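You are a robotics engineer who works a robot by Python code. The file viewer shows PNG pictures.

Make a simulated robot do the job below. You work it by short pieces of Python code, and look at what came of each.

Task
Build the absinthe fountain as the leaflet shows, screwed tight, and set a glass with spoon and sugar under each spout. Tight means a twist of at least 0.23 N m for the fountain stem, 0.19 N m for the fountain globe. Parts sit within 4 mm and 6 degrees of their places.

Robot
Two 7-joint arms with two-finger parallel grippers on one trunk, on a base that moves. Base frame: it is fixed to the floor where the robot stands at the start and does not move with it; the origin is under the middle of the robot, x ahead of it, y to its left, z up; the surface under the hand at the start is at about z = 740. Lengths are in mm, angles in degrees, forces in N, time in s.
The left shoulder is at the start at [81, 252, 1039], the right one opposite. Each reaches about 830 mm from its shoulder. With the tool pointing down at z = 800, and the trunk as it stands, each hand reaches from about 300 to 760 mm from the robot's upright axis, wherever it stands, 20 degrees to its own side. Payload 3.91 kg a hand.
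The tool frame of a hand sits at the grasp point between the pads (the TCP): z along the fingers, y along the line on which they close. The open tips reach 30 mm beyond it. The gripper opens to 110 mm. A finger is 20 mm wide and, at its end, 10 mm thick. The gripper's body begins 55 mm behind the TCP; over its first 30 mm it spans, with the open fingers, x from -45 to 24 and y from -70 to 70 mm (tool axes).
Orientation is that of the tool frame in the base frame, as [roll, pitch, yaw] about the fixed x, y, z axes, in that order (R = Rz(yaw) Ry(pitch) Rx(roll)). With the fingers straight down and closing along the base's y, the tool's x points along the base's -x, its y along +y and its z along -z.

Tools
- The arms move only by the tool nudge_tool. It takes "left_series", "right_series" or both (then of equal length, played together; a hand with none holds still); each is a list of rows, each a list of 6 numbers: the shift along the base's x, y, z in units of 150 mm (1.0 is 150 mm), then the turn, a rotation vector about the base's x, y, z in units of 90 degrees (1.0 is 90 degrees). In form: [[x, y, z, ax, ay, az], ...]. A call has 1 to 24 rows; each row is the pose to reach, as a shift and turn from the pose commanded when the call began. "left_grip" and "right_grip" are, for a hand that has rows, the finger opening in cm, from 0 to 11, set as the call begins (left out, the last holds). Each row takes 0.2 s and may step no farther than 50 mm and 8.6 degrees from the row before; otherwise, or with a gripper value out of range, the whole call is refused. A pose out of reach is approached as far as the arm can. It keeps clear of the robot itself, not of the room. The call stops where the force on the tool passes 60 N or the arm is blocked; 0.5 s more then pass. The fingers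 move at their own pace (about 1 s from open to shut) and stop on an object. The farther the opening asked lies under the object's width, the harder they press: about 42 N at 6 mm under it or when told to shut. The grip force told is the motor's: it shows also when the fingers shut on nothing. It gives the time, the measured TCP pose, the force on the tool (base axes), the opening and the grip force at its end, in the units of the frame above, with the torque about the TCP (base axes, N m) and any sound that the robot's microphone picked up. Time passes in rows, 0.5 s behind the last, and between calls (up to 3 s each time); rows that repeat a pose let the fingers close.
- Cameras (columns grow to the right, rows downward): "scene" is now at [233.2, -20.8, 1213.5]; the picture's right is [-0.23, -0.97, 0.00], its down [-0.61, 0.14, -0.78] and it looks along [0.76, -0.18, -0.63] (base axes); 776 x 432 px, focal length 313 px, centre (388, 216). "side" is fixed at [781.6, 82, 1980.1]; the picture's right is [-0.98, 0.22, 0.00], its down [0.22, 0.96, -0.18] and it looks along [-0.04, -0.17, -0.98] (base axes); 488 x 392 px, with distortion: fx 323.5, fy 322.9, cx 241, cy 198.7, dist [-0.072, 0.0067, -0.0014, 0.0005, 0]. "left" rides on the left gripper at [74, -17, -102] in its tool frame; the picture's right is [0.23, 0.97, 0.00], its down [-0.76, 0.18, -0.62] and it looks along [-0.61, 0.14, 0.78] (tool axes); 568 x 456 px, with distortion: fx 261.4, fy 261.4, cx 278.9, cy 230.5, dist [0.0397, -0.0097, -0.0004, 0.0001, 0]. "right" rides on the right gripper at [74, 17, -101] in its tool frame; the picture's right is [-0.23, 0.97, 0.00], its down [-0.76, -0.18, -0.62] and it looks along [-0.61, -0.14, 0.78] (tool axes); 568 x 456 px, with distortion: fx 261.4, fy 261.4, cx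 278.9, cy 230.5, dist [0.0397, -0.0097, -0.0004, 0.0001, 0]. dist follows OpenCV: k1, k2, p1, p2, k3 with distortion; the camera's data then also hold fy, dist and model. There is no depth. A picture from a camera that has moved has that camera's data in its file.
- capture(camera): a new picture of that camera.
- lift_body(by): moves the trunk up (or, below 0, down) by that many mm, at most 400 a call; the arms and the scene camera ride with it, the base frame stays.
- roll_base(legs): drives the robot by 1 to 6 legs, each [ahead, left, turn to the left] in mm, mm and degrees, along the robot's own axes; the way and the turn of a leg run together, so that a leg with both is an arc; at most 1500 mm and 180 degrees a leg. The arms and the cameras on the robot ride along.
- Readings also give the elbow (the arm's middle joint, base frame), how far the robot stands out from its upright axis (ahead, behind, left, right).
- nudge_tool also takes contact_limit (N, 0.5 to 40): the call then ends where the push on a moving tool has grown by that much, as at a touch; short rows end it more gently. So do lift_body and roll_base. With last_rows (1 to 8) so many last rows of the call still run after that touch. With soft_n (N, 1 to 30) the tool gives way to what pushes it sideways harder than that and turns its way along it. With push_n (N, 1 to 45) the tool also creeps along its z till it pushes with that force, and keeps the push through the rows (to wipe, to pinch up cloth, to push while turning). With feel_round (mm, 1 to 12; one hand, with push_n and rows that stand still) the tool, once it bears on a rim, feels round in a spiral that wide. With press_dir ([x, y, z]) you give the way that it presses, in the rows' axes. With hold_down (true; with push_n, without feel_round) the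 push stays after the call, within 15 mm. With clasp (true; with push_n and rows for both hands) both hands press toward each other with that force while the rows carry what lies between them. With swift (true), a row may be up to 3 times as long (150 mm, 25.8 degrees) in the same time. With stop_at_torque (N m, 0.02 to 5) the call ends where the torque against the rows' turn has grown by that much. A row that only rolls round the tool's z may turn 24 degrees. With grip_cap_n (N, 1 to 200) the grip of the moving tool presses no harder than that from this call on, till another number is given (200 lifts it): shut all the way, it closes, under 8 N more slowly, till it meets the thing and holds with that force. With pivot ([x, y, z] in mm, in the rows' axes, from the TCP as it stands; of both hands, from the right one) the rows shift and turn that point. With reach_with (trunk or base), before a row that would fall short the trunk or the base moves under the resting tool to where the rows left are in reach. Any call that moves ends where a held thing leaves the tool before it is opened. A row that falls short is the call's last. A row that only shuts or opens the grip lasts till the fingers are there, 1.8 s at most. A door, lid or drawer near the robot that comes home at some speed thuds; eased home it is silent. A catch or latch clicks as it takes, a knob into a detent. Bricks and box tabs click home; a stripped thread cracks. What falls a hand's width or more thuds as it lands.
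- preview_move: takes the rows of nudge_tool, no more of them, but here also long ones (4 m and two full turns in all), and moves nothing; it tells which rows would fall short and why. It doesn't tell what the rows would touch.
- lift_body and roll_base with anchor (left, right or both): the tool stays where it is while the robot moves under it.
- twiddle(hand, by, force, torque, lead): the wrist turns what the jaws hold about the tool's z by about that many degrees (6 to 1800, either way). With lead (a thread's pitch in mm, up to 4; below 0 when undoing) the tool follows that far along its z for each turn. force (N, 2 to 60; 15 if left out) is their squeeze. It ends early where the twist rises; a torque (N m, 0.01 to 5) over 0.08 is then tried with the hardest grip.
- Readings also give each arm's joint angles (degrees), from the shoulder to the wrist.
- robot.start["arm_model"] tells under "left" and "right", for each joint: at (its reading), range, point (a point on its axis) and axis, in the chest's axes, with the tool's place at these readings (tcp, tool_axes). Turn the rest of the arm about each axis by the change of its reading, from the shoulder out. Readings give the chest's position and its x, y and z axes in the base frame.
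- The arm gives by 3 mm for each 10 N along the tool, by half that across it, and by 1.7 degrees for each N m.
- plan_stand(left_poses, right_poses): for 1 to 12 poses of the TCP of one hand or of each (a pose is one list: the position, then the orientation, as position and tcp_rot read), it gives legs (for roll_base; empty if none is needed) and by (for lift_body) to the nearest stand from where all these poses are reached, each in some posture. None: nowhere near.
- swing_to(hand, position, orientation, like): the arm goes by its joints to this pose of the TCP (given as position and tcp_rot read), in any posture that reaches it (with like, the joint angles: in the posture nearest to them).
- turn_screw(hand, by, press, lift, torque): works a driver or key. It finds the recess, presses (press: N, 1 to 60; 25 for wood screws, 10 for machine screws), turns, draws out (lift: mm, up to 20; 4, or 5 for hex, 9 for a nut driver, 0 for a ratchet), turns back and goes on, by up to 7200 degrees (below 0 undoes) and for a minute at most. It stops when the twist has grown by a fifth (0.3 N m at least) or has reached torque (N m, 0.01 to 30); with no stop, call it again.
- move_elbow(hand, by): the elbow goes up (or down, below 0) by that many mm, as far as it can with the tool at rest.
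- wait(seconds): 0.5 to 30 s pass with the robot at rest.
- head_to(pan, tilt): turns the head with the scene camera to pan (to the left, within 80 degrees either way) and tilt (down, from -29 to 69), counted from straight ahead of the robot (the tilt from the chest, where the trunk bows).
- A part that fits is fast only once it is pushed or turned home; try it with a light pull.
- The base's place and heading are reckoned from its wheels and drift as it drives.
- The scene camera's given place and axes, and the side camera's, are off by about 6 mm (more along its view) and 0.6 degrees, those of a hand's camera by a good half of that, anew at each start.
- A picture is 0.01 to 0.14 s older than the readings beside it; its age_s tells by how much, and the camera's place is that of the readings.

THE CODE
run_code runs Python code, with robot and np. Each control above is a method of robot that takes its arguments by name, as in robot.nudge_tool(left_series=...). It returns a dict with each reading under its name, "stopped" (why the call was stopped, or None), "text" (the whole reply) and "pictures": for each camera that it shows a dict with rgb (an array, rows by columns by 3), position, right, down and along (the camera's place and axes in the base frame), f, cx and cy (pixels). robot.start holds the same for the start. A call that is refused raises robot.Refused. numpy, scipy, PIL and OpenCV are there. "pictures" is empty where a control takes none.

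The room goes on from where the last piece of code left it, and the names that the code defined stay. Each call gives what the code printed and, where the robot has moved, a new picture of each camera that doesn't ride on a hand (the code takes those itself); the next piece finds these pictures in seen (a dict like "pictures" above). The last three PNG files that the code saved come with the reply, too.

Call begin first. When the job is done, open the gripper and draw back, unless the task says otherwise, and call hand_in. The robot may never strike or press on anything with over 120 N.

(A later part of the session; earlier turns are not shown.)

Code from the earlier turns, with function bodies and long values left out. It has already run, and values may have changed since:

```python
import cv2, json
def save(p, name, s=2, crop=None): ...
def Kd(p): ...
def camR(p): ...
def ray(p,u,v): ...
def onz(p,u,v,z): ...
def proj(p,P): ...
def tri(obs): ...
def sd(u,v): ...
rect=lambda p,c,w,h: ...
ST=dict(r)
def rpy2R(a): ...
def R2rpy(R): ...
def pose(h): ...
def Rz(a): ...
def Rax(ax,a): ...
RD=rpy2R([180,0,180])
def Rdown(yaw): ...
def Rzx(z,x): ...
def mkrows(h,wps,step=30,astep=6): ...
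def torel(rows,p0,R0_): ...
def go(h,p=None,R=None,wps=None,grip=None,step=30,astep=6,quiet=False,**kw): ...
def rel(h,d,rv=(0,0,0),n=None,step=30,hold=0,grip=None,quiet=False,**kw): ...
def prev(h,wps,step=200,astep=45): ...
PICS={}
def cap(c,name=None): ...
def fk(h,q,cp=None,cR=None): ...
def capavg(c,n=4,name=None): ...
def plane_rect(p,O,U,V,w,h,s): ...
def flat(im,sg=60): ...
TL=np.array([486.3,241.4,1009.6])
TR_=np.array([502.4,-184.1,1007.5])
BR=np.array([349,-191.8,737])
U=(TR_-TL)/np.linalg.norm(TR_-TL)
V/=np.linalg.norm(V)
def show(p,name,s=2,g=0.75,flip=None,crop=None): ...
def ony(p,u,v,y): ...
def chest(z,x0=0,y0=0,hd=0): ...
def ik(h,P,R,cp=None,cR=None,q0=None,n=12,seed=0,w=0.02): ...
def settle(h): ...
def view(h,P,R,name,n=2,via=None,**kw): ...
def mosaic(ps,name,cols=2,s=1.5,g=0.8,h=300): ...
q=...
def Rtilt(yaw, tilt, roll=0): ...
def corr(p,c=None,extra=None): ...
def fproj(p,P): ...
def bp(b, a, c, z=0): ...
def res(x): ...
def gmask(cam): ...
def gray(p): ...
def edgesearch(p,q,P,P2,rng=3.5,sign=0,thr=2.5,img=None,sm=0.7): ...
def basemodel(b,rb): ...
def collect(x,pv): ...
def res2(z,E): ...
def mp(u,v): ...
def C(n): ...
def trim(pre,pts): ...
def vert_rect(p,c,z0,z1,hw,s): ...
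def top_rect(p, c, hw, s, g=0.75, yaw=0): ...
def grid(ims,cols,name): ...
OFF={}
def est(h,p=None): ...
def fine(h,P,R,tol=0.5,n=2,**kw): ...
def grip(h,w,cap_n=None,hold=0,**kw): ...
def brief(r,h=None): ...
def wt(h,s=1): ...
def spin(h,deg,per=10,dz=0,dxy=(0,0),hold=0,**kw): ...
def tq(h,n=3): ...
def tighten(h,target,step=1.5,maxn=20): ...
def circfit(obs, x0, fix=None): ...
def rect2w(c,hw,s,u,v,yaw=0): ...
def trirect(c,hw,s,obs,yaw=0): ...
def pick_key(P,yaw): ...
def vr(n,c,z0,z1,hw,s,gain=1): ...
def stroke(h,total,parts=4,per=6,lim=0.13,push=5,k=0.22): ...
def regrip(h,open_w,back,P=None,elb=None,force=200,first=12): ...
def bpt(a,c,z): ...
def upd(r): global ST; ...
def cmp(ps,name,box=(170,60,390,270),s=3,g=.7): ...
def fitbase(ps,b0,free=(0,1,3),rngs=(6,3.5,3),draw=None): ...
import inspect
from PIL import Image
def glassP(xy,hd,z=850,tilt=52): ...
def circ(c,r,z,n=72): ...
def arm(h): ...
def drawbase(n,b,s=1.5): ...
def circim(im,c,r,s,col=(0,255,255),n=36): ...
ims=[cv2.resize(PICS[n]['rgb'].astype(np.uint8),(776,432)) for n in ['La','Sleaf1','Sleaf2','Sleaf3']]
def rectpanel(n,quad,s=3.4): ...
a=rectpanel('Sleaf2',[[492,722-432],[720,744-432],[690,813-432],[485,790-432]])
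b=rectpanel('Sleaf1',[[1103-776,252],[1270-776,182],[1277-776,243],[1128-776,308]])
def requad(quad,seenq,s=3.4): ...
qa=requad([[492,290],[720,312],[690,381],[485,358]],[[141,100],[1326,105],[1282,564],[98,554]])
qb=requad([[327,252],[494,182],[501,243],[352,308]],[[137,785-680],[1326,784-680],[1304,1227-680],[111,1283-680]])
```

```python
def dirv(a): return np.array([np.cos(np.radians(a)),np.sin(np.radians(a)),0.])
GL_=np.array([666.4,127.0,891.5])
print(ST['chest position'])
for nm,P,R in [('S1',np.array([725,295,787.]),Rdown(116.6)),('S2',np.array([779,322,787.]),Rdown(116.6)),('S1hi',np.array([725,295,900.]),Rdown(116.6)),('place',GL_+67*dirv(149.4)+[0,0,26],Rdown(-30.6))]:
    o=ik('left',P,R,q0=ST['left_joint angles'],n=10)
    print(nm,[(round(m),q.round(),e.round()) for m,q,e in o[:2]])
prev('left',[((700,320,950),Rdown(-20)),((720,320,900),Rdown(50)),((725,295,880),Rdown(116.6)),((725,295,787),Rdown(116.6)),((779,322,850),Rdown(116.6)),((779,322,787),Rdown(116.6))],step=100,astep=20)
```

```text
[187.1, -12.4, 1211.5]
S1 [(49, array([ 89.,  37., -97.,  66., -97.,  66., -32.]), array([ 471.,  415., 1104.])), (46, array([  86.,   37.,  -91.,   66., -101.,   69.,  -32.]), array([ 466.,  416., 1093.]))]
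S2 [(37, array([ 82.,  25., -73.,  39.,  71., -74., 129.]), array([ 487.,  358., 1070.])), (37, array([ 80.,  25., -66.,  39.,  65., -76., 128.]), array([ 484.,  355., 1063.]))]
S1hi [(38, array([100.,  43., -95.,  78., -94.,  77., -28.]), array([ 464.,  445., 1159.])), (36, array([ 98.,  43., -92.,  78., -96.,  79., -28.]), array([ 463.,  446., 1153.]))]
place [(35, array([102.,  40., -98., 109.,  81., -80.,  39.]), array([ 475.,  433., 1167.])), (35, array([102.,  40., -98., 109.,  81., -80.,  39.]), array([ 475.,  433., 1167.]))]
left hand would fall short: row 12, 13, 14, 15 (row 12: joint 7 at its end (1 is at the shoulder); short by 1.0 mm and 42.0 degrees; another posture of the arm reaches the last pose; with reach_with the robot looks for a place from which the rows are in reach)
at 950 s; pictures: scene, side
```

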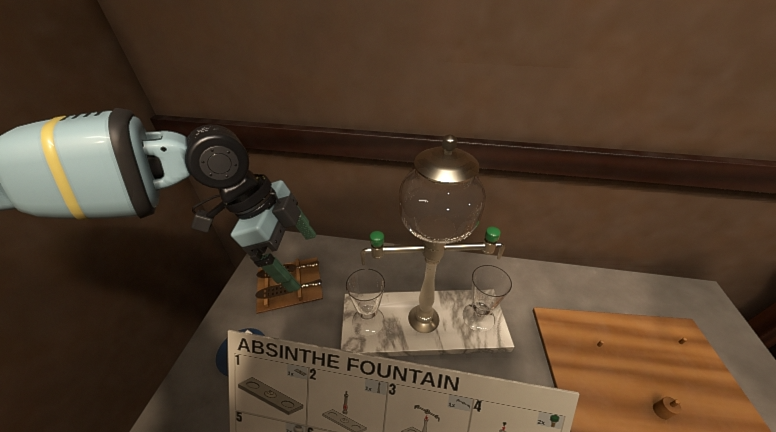

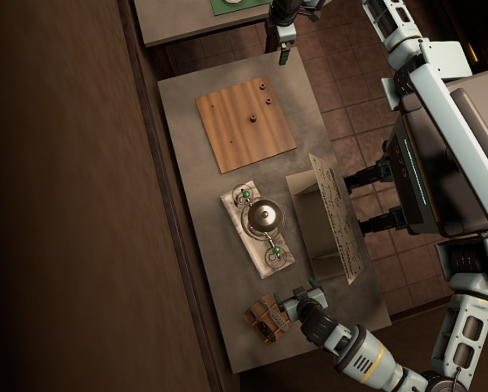

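```python
p=view('left',np.array([715,335,880.]),Rdown(0),'sp1',n=3,via=[((680,300,970),Rdown(-30))],grip=50)
p=view('left',np.array([745,345,860.]),Rdown(60),'sp2',n=3)
prev('left',[((745,335,860),Rdown(90))],step=100,astep=10)
prev('left',[((745,335,860),Rdown(116.6))],step=100,astep=10)
ims=[top_rect(C(n),(735,343,765),(70,100),5,yaw=116.6) for n in ['sp1','sp2']]
grid(ims,2,'sp.png'); show(p,'sp2.png',s=1.5)
```

```text
left p [714.6 334.4 881.7] rot [180.   -0.4 179.9] F [-0.5 -0.9  0.1] T [0. 0. 0.] w 65.2 gf 0.0 q [ 109.   45. -115.   78.   96.  -66.   31.] el [ 459.  455. 1194.] [200.0, -140.0]
left p [744.  344.9 857.8] rot [ 179.9   -0.3 -120. ] F [-0.3 -0.3  0.7] T [0. 0. 0.] w 50.0 gf 0.0 q [ 106.   39. -116.   65.  100.  -64.   84.] el [ 478.  430. 1180.] [250.0, -90.0]
every row is in reach
every row is in reach
at 956 s; pictures: scene, side, sp.png, sp2.png
```

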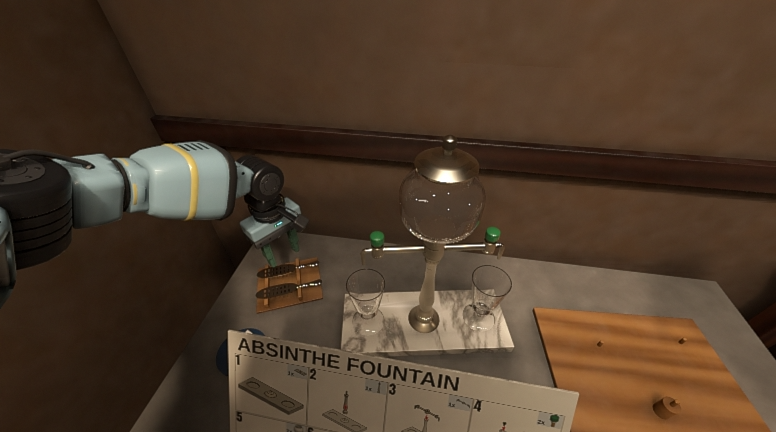

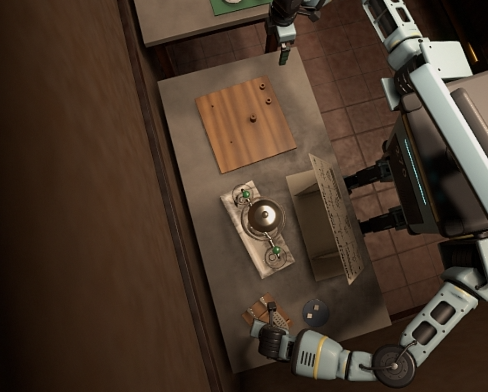

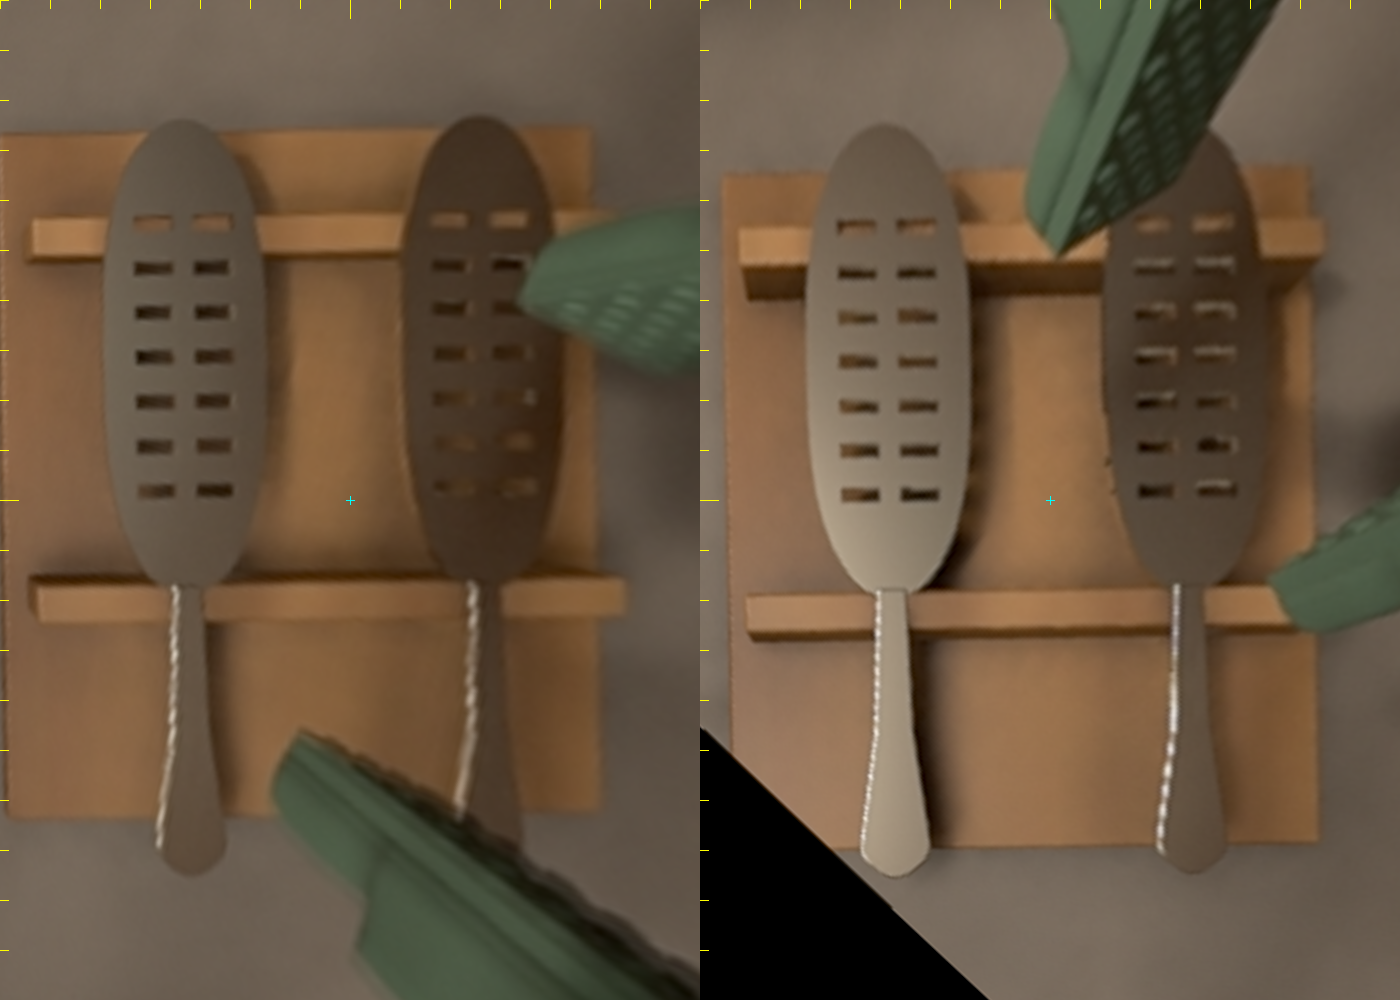

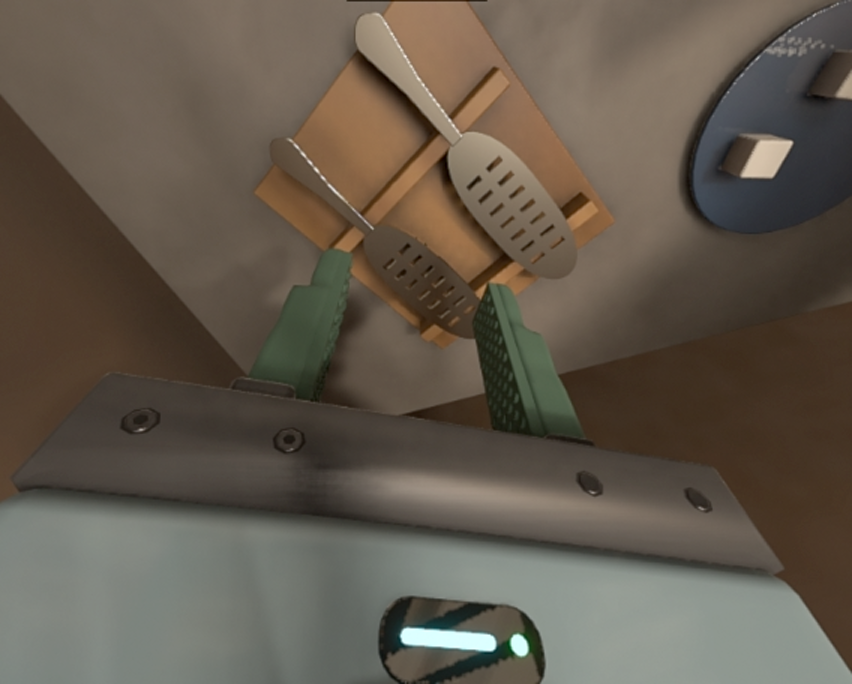

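```python
SY=117.4
p=view('left',np.array([740,335,840.]),Rdown(SY),'sp3',n=3)
p=view('left',np.array([700,350,830.]),Rdown(SY),'sp4',n=3)
ims=[top_rect(C(n),(735,343,765),(70,100),5,yaw=116.6) for n in ['sp3','sp4']]
grid(ims,2,'sp.png'); show(p,'sp2.png',s=1.5)
```

```text
left p [740.1 335.  840.9] rot [-179.9    0.2  -62.2] F [-0.2 -0.9 -0.1] T [ 0. -0.  0.] w 50.0 gf 0.2 q [ 106.   38. -120.   66.  102.  -60.  143.] el [ 485.  426. 1178.] [310.0, -30.0]
left p [699.8 349.8 828.4] rot [-179.8    0.1  -62.4] F [-0.2  0.1  0.2] T [ 0. -0.  0.] w 50.0 gf 0.0 q [ 108.   44. -123.   77.   98.  -57.  148.] el [ 462.  454. 1182.] [320.0, -30.0]
at 960 s; pictures: scene, side, sp.png, sp2.png
```

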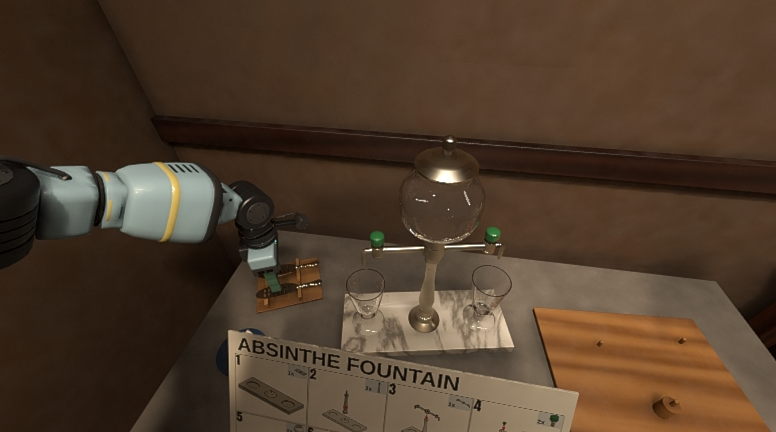

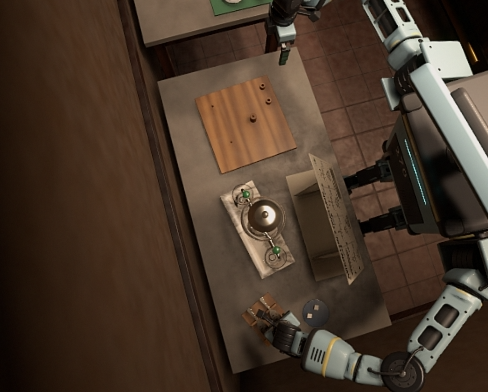

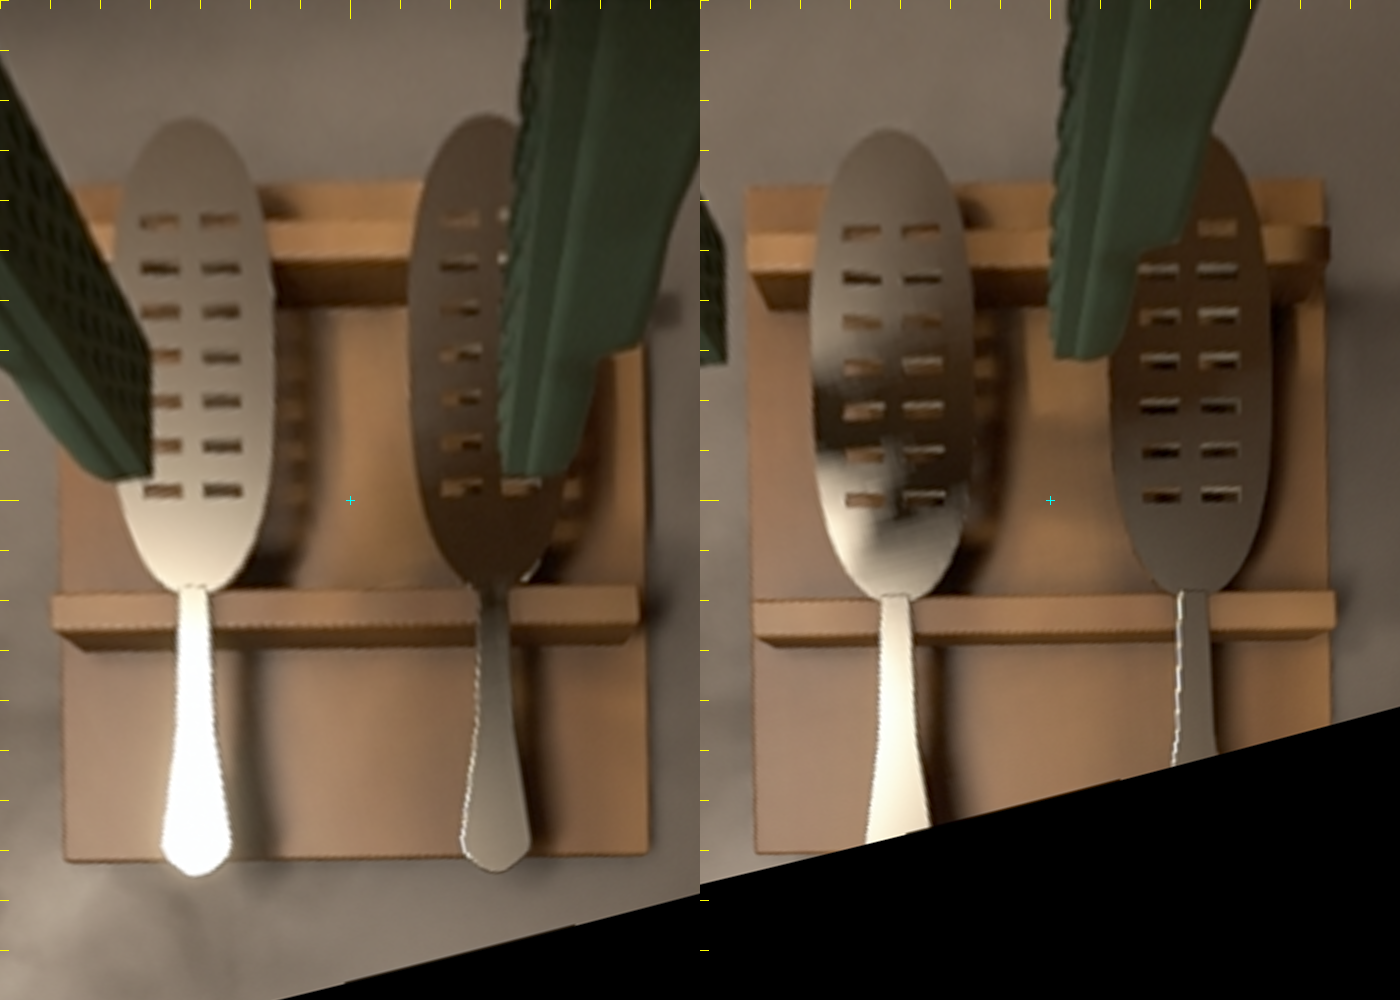

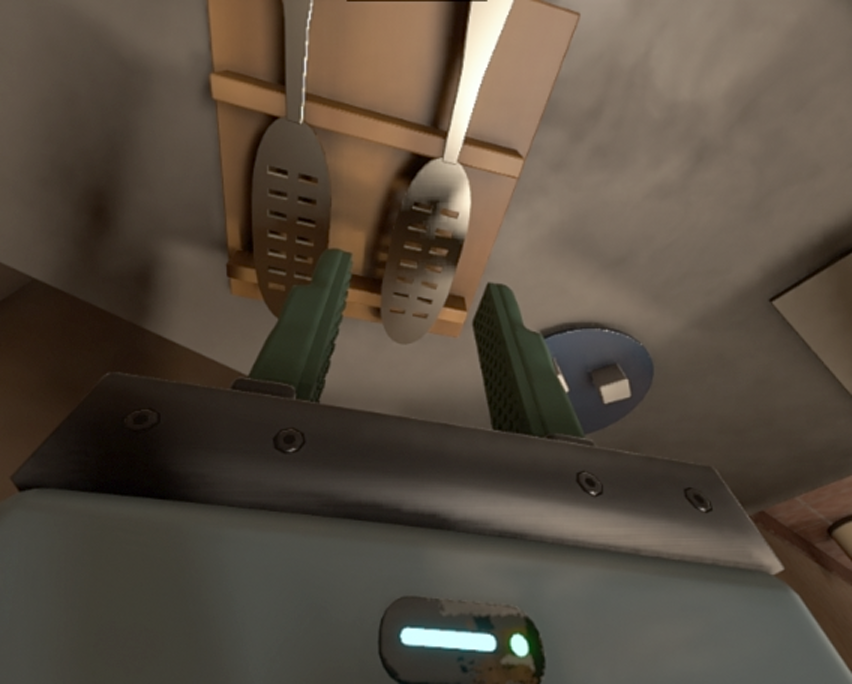

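```python
c=(735,343,765); hw=(70,100)
def T_(obs): return trirect(c,hw,5,obs,yaw=116.6)
np.set_printoptions(precision=2)
res={}
for k,obs in {'S1c':[('sp1',184,356),('sp2',188,361),('sp3',191,356),('sp4',193,365)],
 'S2c':[('sp1',481,353),('sp2',486,356),('sp3',491,355),('sp4',490,360)],
 'S1e':[('sp1',192,875),('sp2',195,877),('sp3',196,876)],'S2e':[('sp2',493,873),('sp3',496,872)],
 'S1t':[('sp1',182,120),('sp2',184,124),('sp3',188,118),('sp4',188,128)],'S2t':[('sp1',479,116),('sp3',487,114)]}.items():
    res[k]=T_(obs); print(k,res[k], np.mean([rect2w(c,hw,5,u,v,116.6) for n,u,v in obs],0))
```

```text
S1c (array([693.25, 354.45, 762.84]), [0.4, 0.2, 1.0, 0.9]) [693.63 353.71 765.  ]
S2c (array([746.87, 382.23, 762.52]), [0.6, 0.2, 0.7, 0.6]) [746.6  381.02 765.  ]
S1e (array([740.93, 261.69, 764.03]), [0.2, 0.2, 0.2]) [740.83 261.82 765.  ]
S2e (array([794.46, 289.43, 763.67]), [0.2, 0.2]) [794.2  289.33 765.  ]
S1t (array([671.31, 396.71, 763.35]), [0.2, 0.3, 1.0, 0.7]) [671.78 395.78 765.  ]
S2t (array([724.44, 424.39, 763.95]), [0.6, 0.6]) [724.31 423.76 765.  ]
at 960 s; pictures: none, as the robot has not moved
```

```python
np.set_printoptions(precision=1)
S2c=np.array([746.7,381.9,763.]); S1c=np.array([693.3,354.3,763.])
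Rs=Rdown(SY); Ps=S2c-67*dirv(SY)+[0,0,21.7]
go('left',Ps+[0,0,35],Rs,step=20,grip=26); fine('left',Ps+[0,0,35],Rs); capavg('left',3,'sp5')
r=go('left',Ps,Rs,step=5,contact_limit=3)
fine('left',Ps,Rs,contact_limit=3); p=capavg('left',3,'sp6')
def spoonov(n,cen,yaw,z=None,s=6,hw=(40,85),shift=-28):
    cc=np.array(cen,float)+shift*dirv(yaw)
    if z is not None: cc[2]=z
    im=top_rect(C(n),cc,hw,s,yaw=yaw)
    for a in np.linspace(0,2*np.pi,40,endpoint=False):
        pass
    x0=hw[0]*s; y0=(hw[1]+shift)*s
    for t in (-47.5,-27,-18,-9,0,9,18,27,47,104.4):
        cv2.drawMarker(im,(int(x0),int(y0+t*s)),(0,255,255),cv2.MARKER_CROSS,13 if t==0 else 7,1)
    return im
grid([spoonov(n,S2c,SY) for n in ['sp5','sp6']],2,'sp.png'); show(p,'sp2.png',s=2)
```

```text
left p [776.  322.6 820.3] rot [179.8   0.  -62.7] F [0.1 1.  0.2] T [-0.1  0.   0. ] w 26.5 gf 0.0 q [ 100.   28. -116.   47.  106.  -63.  134.] el [ 506.  376. 1143.] [300.0, -40.0]
fine left [777.4 323.6 820. ] err [-0.2  1.2  0.3] [-0.1 -0.2 -0.2]
left p [775.7 322.4 785.5] rot [-179.8    0.   -62.6] F [-0.7 -0.3  0.3] T [ 0. -0.  0.] w 26.5 gf 0.1 q [  96.   25. -117.   41.  108.  -60.  131.] el [ 505.  358. 1121.] [300.0, -40.0]
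fine left [778.4 322.2 785.8] err [ 0.8 -0.2  1.1] [0.1 0.3 0.1]
at 966 s; pictures: scene, side, sp.png, sp2.png
```

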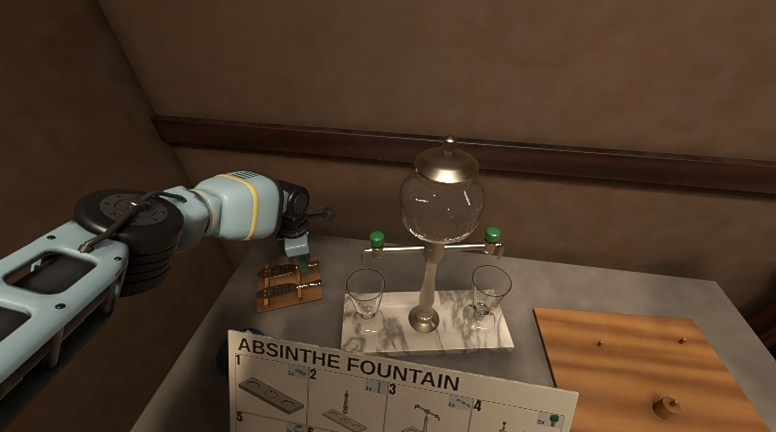

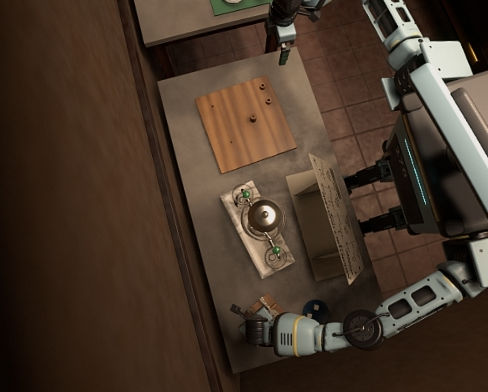

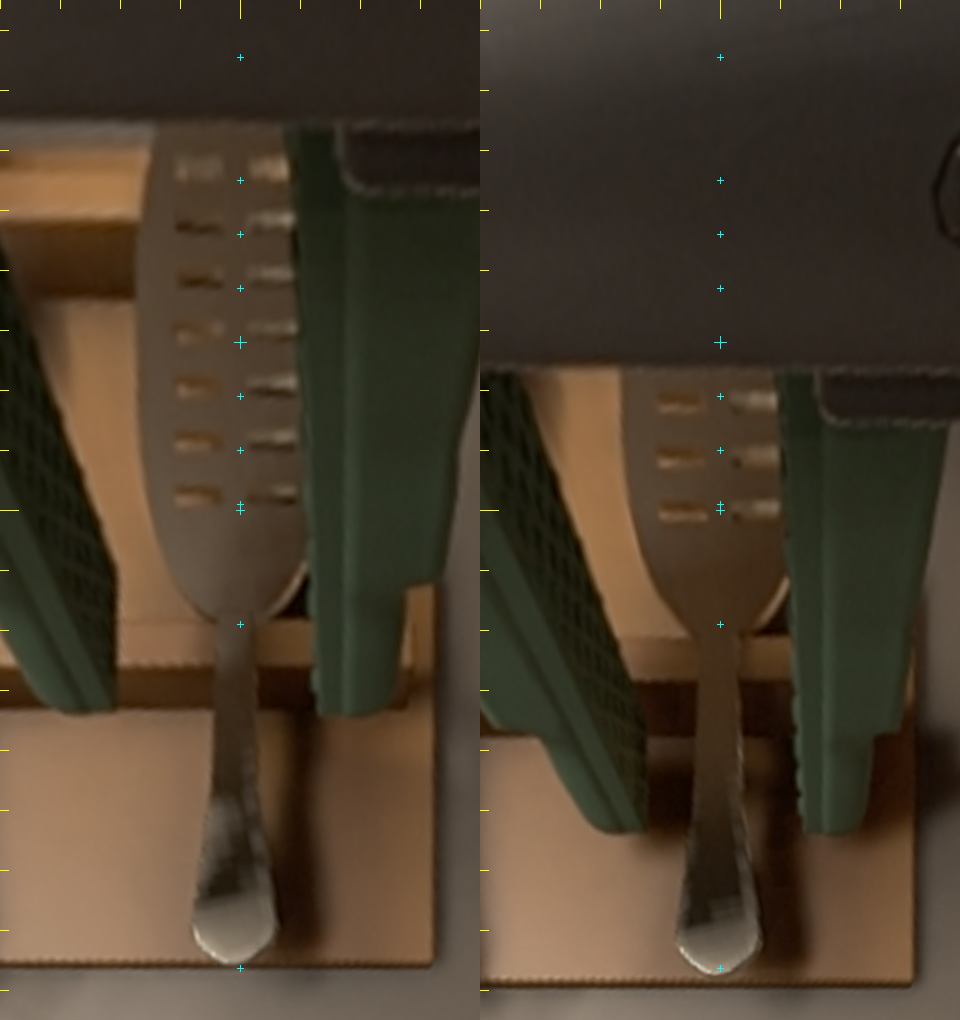

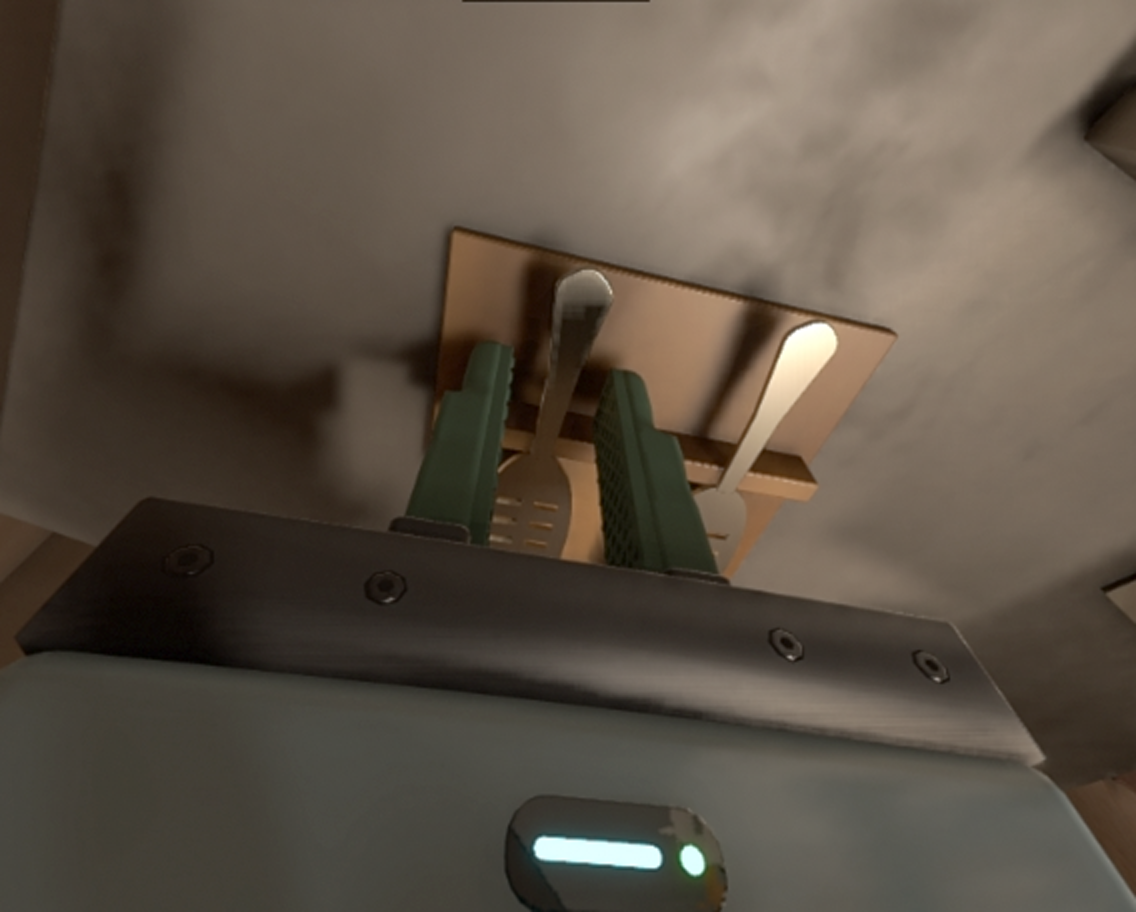

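```python
grip('left',14,5); grip('left',2,5,hold=5); capavg('left',2,'sp7')
grip('left',0,35,hold=4); capavg('left',3,'sp8'); Pq8,Rq8=est('left')
r0=wt('left',1); f0=np.array(r0['left_mean force'])
rel('left',[0,0,15],step=4); r1=wt('left',1); print('dF',np.array(r1['left_mean force'])-f0)
capavg('left',3,'sp9')
def crop(n,box,s=4,g=.7):
    im=PICS[n].get('rgbf',PICS[n]['rgb']).astype(np.float32)[box[1]:box[3],box[0]:box[2]]
    im=cv2.resize(im,None,fx=s,fy=s,interpolation=cv2.INTER_CUBIC)
    return (255*(np.clip(im,0,255)/255)**g).astype(np.uint8)
grid([crop(n,(220,115,330,295)) for n in ['sp6','sp7','sp8','sp9']],4,'sp.png')
```

```text
left p [778.  323.3 786.7] rot [179.8   0.2 -62.5] F [ 0.3  0.  -0.8] T [ 0. -0.  0.] w 14.5 gf 0.1 q [  95.   24. -117.   39.  108.  -61.  130.] el [ 508.  354. 1120.] [300.0, -40.0]
left p [778.  323.3 786.7] rot [179.8   0.2 -62.5] F [ 0.3 -0.1  0.5] T [-0.  0. -0.] w 10.0 gf 6.1 q [  95.   24. -117.   39.  108.  -61.  130.] el [ 507.  355. 1119.] [300.0, -40.0]
left p [778.  323.3 786.7] rot [179.8   0.2 -62.5] F [ 0.2 -0.9 -0.4] T [-0. -0. -0.] w 9.3 gf 42.0 q [  95.   24. -117.   39.  108.  -61.  130.] el [ 507.  355. 1119.] [300.0, -40.0]
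left p [778.  323.3 786.7] rot [179.8   0.2 -62.5] F [-0.9  0.2  0.3] T [-0. -0.  0.] w 9.3 gf 41.9 q [  95.   24. -117.   39.  108.  -61.  130.] el [ 507.  355. 1119.]
left p [778.8 322.8 801.2] rot [179.8   0.2 -62.5] F [ 0.9 -0.1 -1.2] T [-0. -0.  0.] w 9.3 gf 41.6 q [  97.   26. -117.   43.  107.  -62.  132.] el [ 505.  365. 1132.] [300.0, -40.0]
left p [778.9 323.  801.1] rot [179.8   0.2 -62.5] F [-0.3  0.9 -0.3] T [-0.1 -0.   0. ] w 9.3 gf 42.0 q [  97.   26. -117.   43.  107.  -62.  132.] el [ 505.  365. 1132.]
dF [0.2 0.  0.1]
at 973 s; pictures: scene, side, sp.png
```

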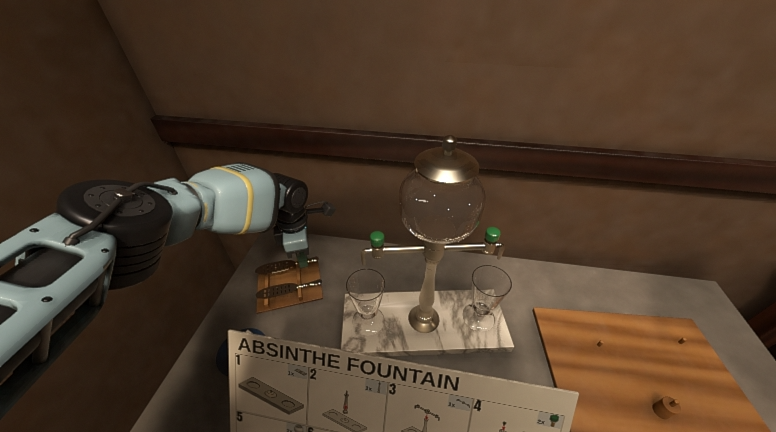

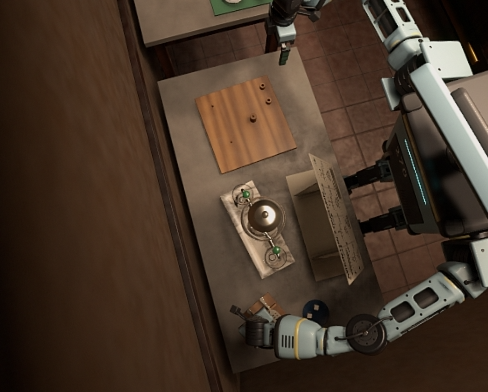

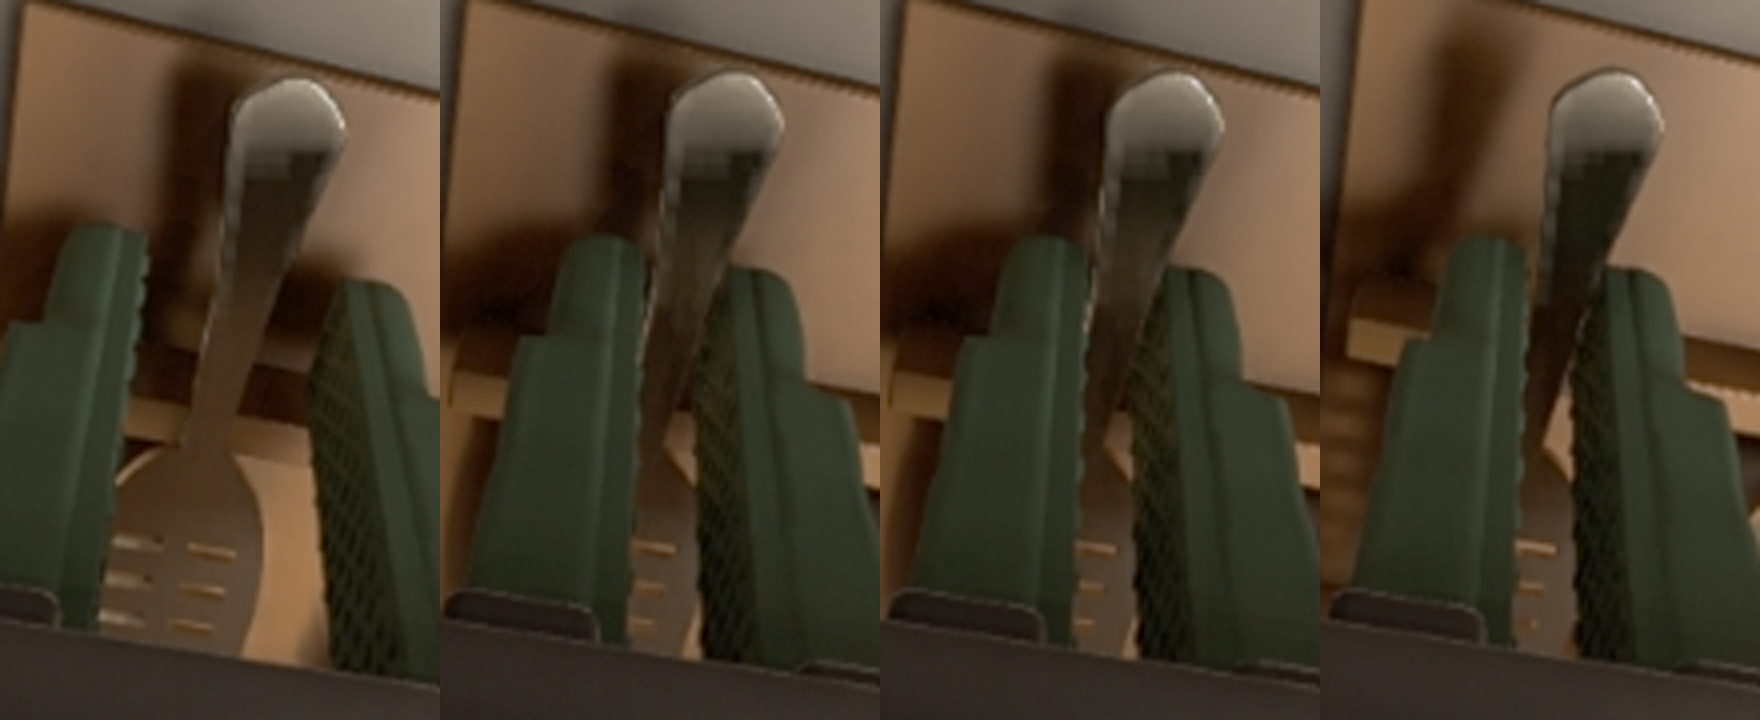

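```python
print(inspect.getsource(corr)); print(OFF['left'])
def inhand(n,h='left',Rtool=RD):
    # picture placed as if TCP at origin with orientation Rtool
    p=dict(PICS[n]); t,Rc=OFF[h]; M=Rtool@Rc   # columns: right, down, along
    p['position']=Rtool@t; p['right'],p['down'],p['along']=M[:,0],M[:,1],M[:,2]
    return corr(p,h)
q=inhand('sp9'); print(q['position'],q['along']*100)
def ih_rect(n,z=-22.7,s=8):
    q=inhand(n); im=top_rect(q,(10,0,z),(25,60),s)
    for t in (67,58,49,40,-37.4): cv2.drawMarker(im,(25*s,int((60-(t-10))*s)),(0,255,255),cv2.MARKER_CROSS,9,1)
    return im
grid([ih_rect(n) for n in ['sp6','sp8','sp9']],3,'sp.png')
```

```text
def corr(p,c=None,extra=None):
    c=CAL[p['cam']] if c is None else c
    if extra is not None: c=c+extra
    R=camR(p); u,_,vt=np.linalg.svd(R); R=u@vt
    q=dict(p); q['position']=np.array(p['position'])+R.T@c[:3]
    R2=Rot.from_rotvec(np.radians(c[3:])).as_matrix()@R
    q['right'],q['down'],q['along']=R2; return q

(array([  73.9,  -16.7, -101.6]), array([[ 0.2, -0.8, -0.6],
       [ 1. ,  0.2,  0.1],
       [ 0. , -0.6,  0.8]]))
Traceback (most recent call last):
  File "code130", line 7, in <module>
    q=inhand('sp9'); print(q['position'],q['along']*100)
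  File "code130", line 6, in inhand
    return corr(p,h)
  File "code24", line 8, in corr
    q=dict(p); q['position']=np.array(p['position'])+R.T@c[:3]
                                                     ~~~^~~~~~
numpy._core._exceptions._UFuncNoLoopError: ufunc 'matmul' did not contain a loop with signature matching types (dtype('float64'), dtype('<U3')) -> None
at 973 s; pictures: none, as the robot has not moved
```

```python
def inhand(n,h='left',Rtool=RD):
    p=dict(PICS[n]); t,Rc=OFF[h]; M=Rtool@Rc
    p['position']=Rtool@t; p['right'],p['down'],p['along']=M[:,0],M[:,1],M[:,2]
    return corr(p)
q=inhand('sp9'); print(q['position'],q['along']*100)
def ih_rect(n,z=-22.7,s=8):
    q=inhand(n); im=top_rect(q,(10,0,z),(25,60),s)
    for t in (67,58,49,40,-37.4): cv2.drawMarker(im,(25*s,int((60-(t-10))*s)),(0,255,255),cv2.MARKER_CROSS,9,1)
    return im
grid([ih_rect(n) for n in ['sp6','sp8','sp9']],3,'sp.png')
```

```text
[-75.7 -16.3 102.7] [ 60.5  14.4 -78.3]
at 973 s; pictures: sp.png
```

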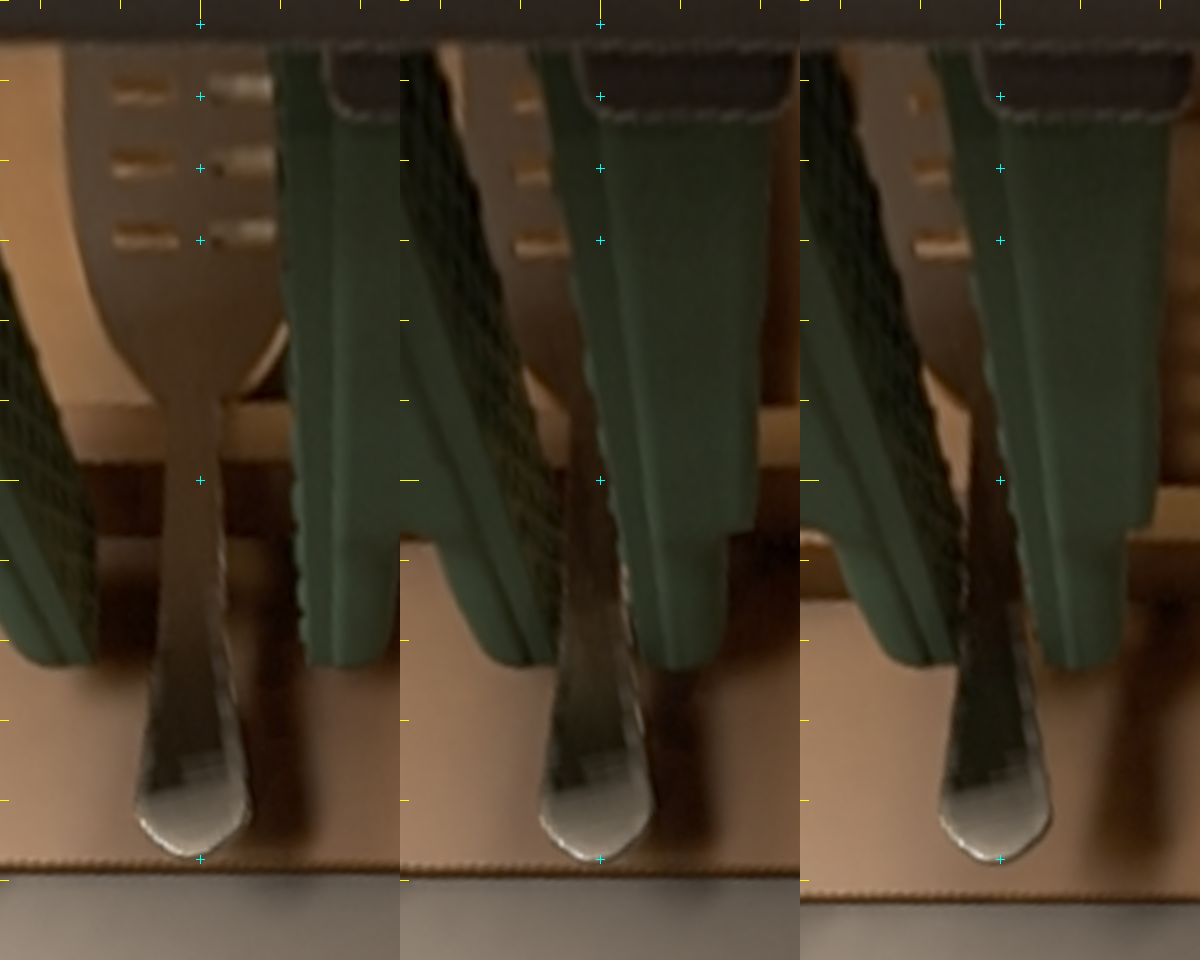

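```python
YL=-30.6; RLs=Rdown(YL)
PL=np.r_[GL_[:2],0]-Rz(YL)@np.array([66.5,.5,0])+[0,0,916]; print(PL)
wps=[((770,325,860),Rs),((700,340,935),Rdown(80)),((660,330,935),Rdown(20)),((635,300,932),RLs)]
prev('left',wps+[(PL+[0,0,14],RLs),(PL,RLs)],step=60,astep=15)
go('left',wps=wps,step=20,astep=5); print(arm('left'))
r=go('left',PL+[8,60,14],RLs,step=12,contact_limit=3); print(arm('left'))
wt('left',.5); p=capavg('left',3,'sq1'); show(p,'sp2.png')
p=capavg('scene',3,'gls'); show(p,'gls.png',s=4,crop=(200,140,520,380))
grid([ih_rect(n) for n in ['sp9','sq1']],2,'sp.png')
```

```text
[608.9 160.4 916. ]
every row is in reach
left p [633.8 300.8 931.8] rot [180.   -0.4 149.5] F [-0.5 -0.3 -0.9] T [0. 0. 0.] w 9.3 gf 42.1 q [ 120.   54. -119.  104.   92.  -69.   18.] el [ 420.  494. 1231.] [190.0, -150.0]
[[ 422.  493. 1232.]
 [ 505.  445. 1197.]
 [ 635.  299. 1122.]
 [ 635.  300. 1067.]]
left p [617.8 219.8 931.2] rot [179.9   0.  149.6] F [ 0.5  0.5 -0.2] T [0. 0. 0.] w 9.3 gf 42.2 q [ 118.   45. -118.  109.   90.  -68.   32.] el [ 460.  457. 1233.] [200.0, -140.0]
[[ 457.  459. 1233.]
 [ 526.  392. 1196.]
 [ 617.  221. 1119.]
 [ 617.  221. 1064.]]
left p [617.9 220.1 931.2] rot [179.9   0.  149.6] F [-0.2 -0.4  0.4] T [0. 0. 0.] w 9.3 gf 41.7 q [ 118.   45. -118.  109.   90.  -68.   32.] el [ 460.  457. 1233.]
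at 985 s; pictures: scene, side, sp2.png, gls.png, sp.png
```

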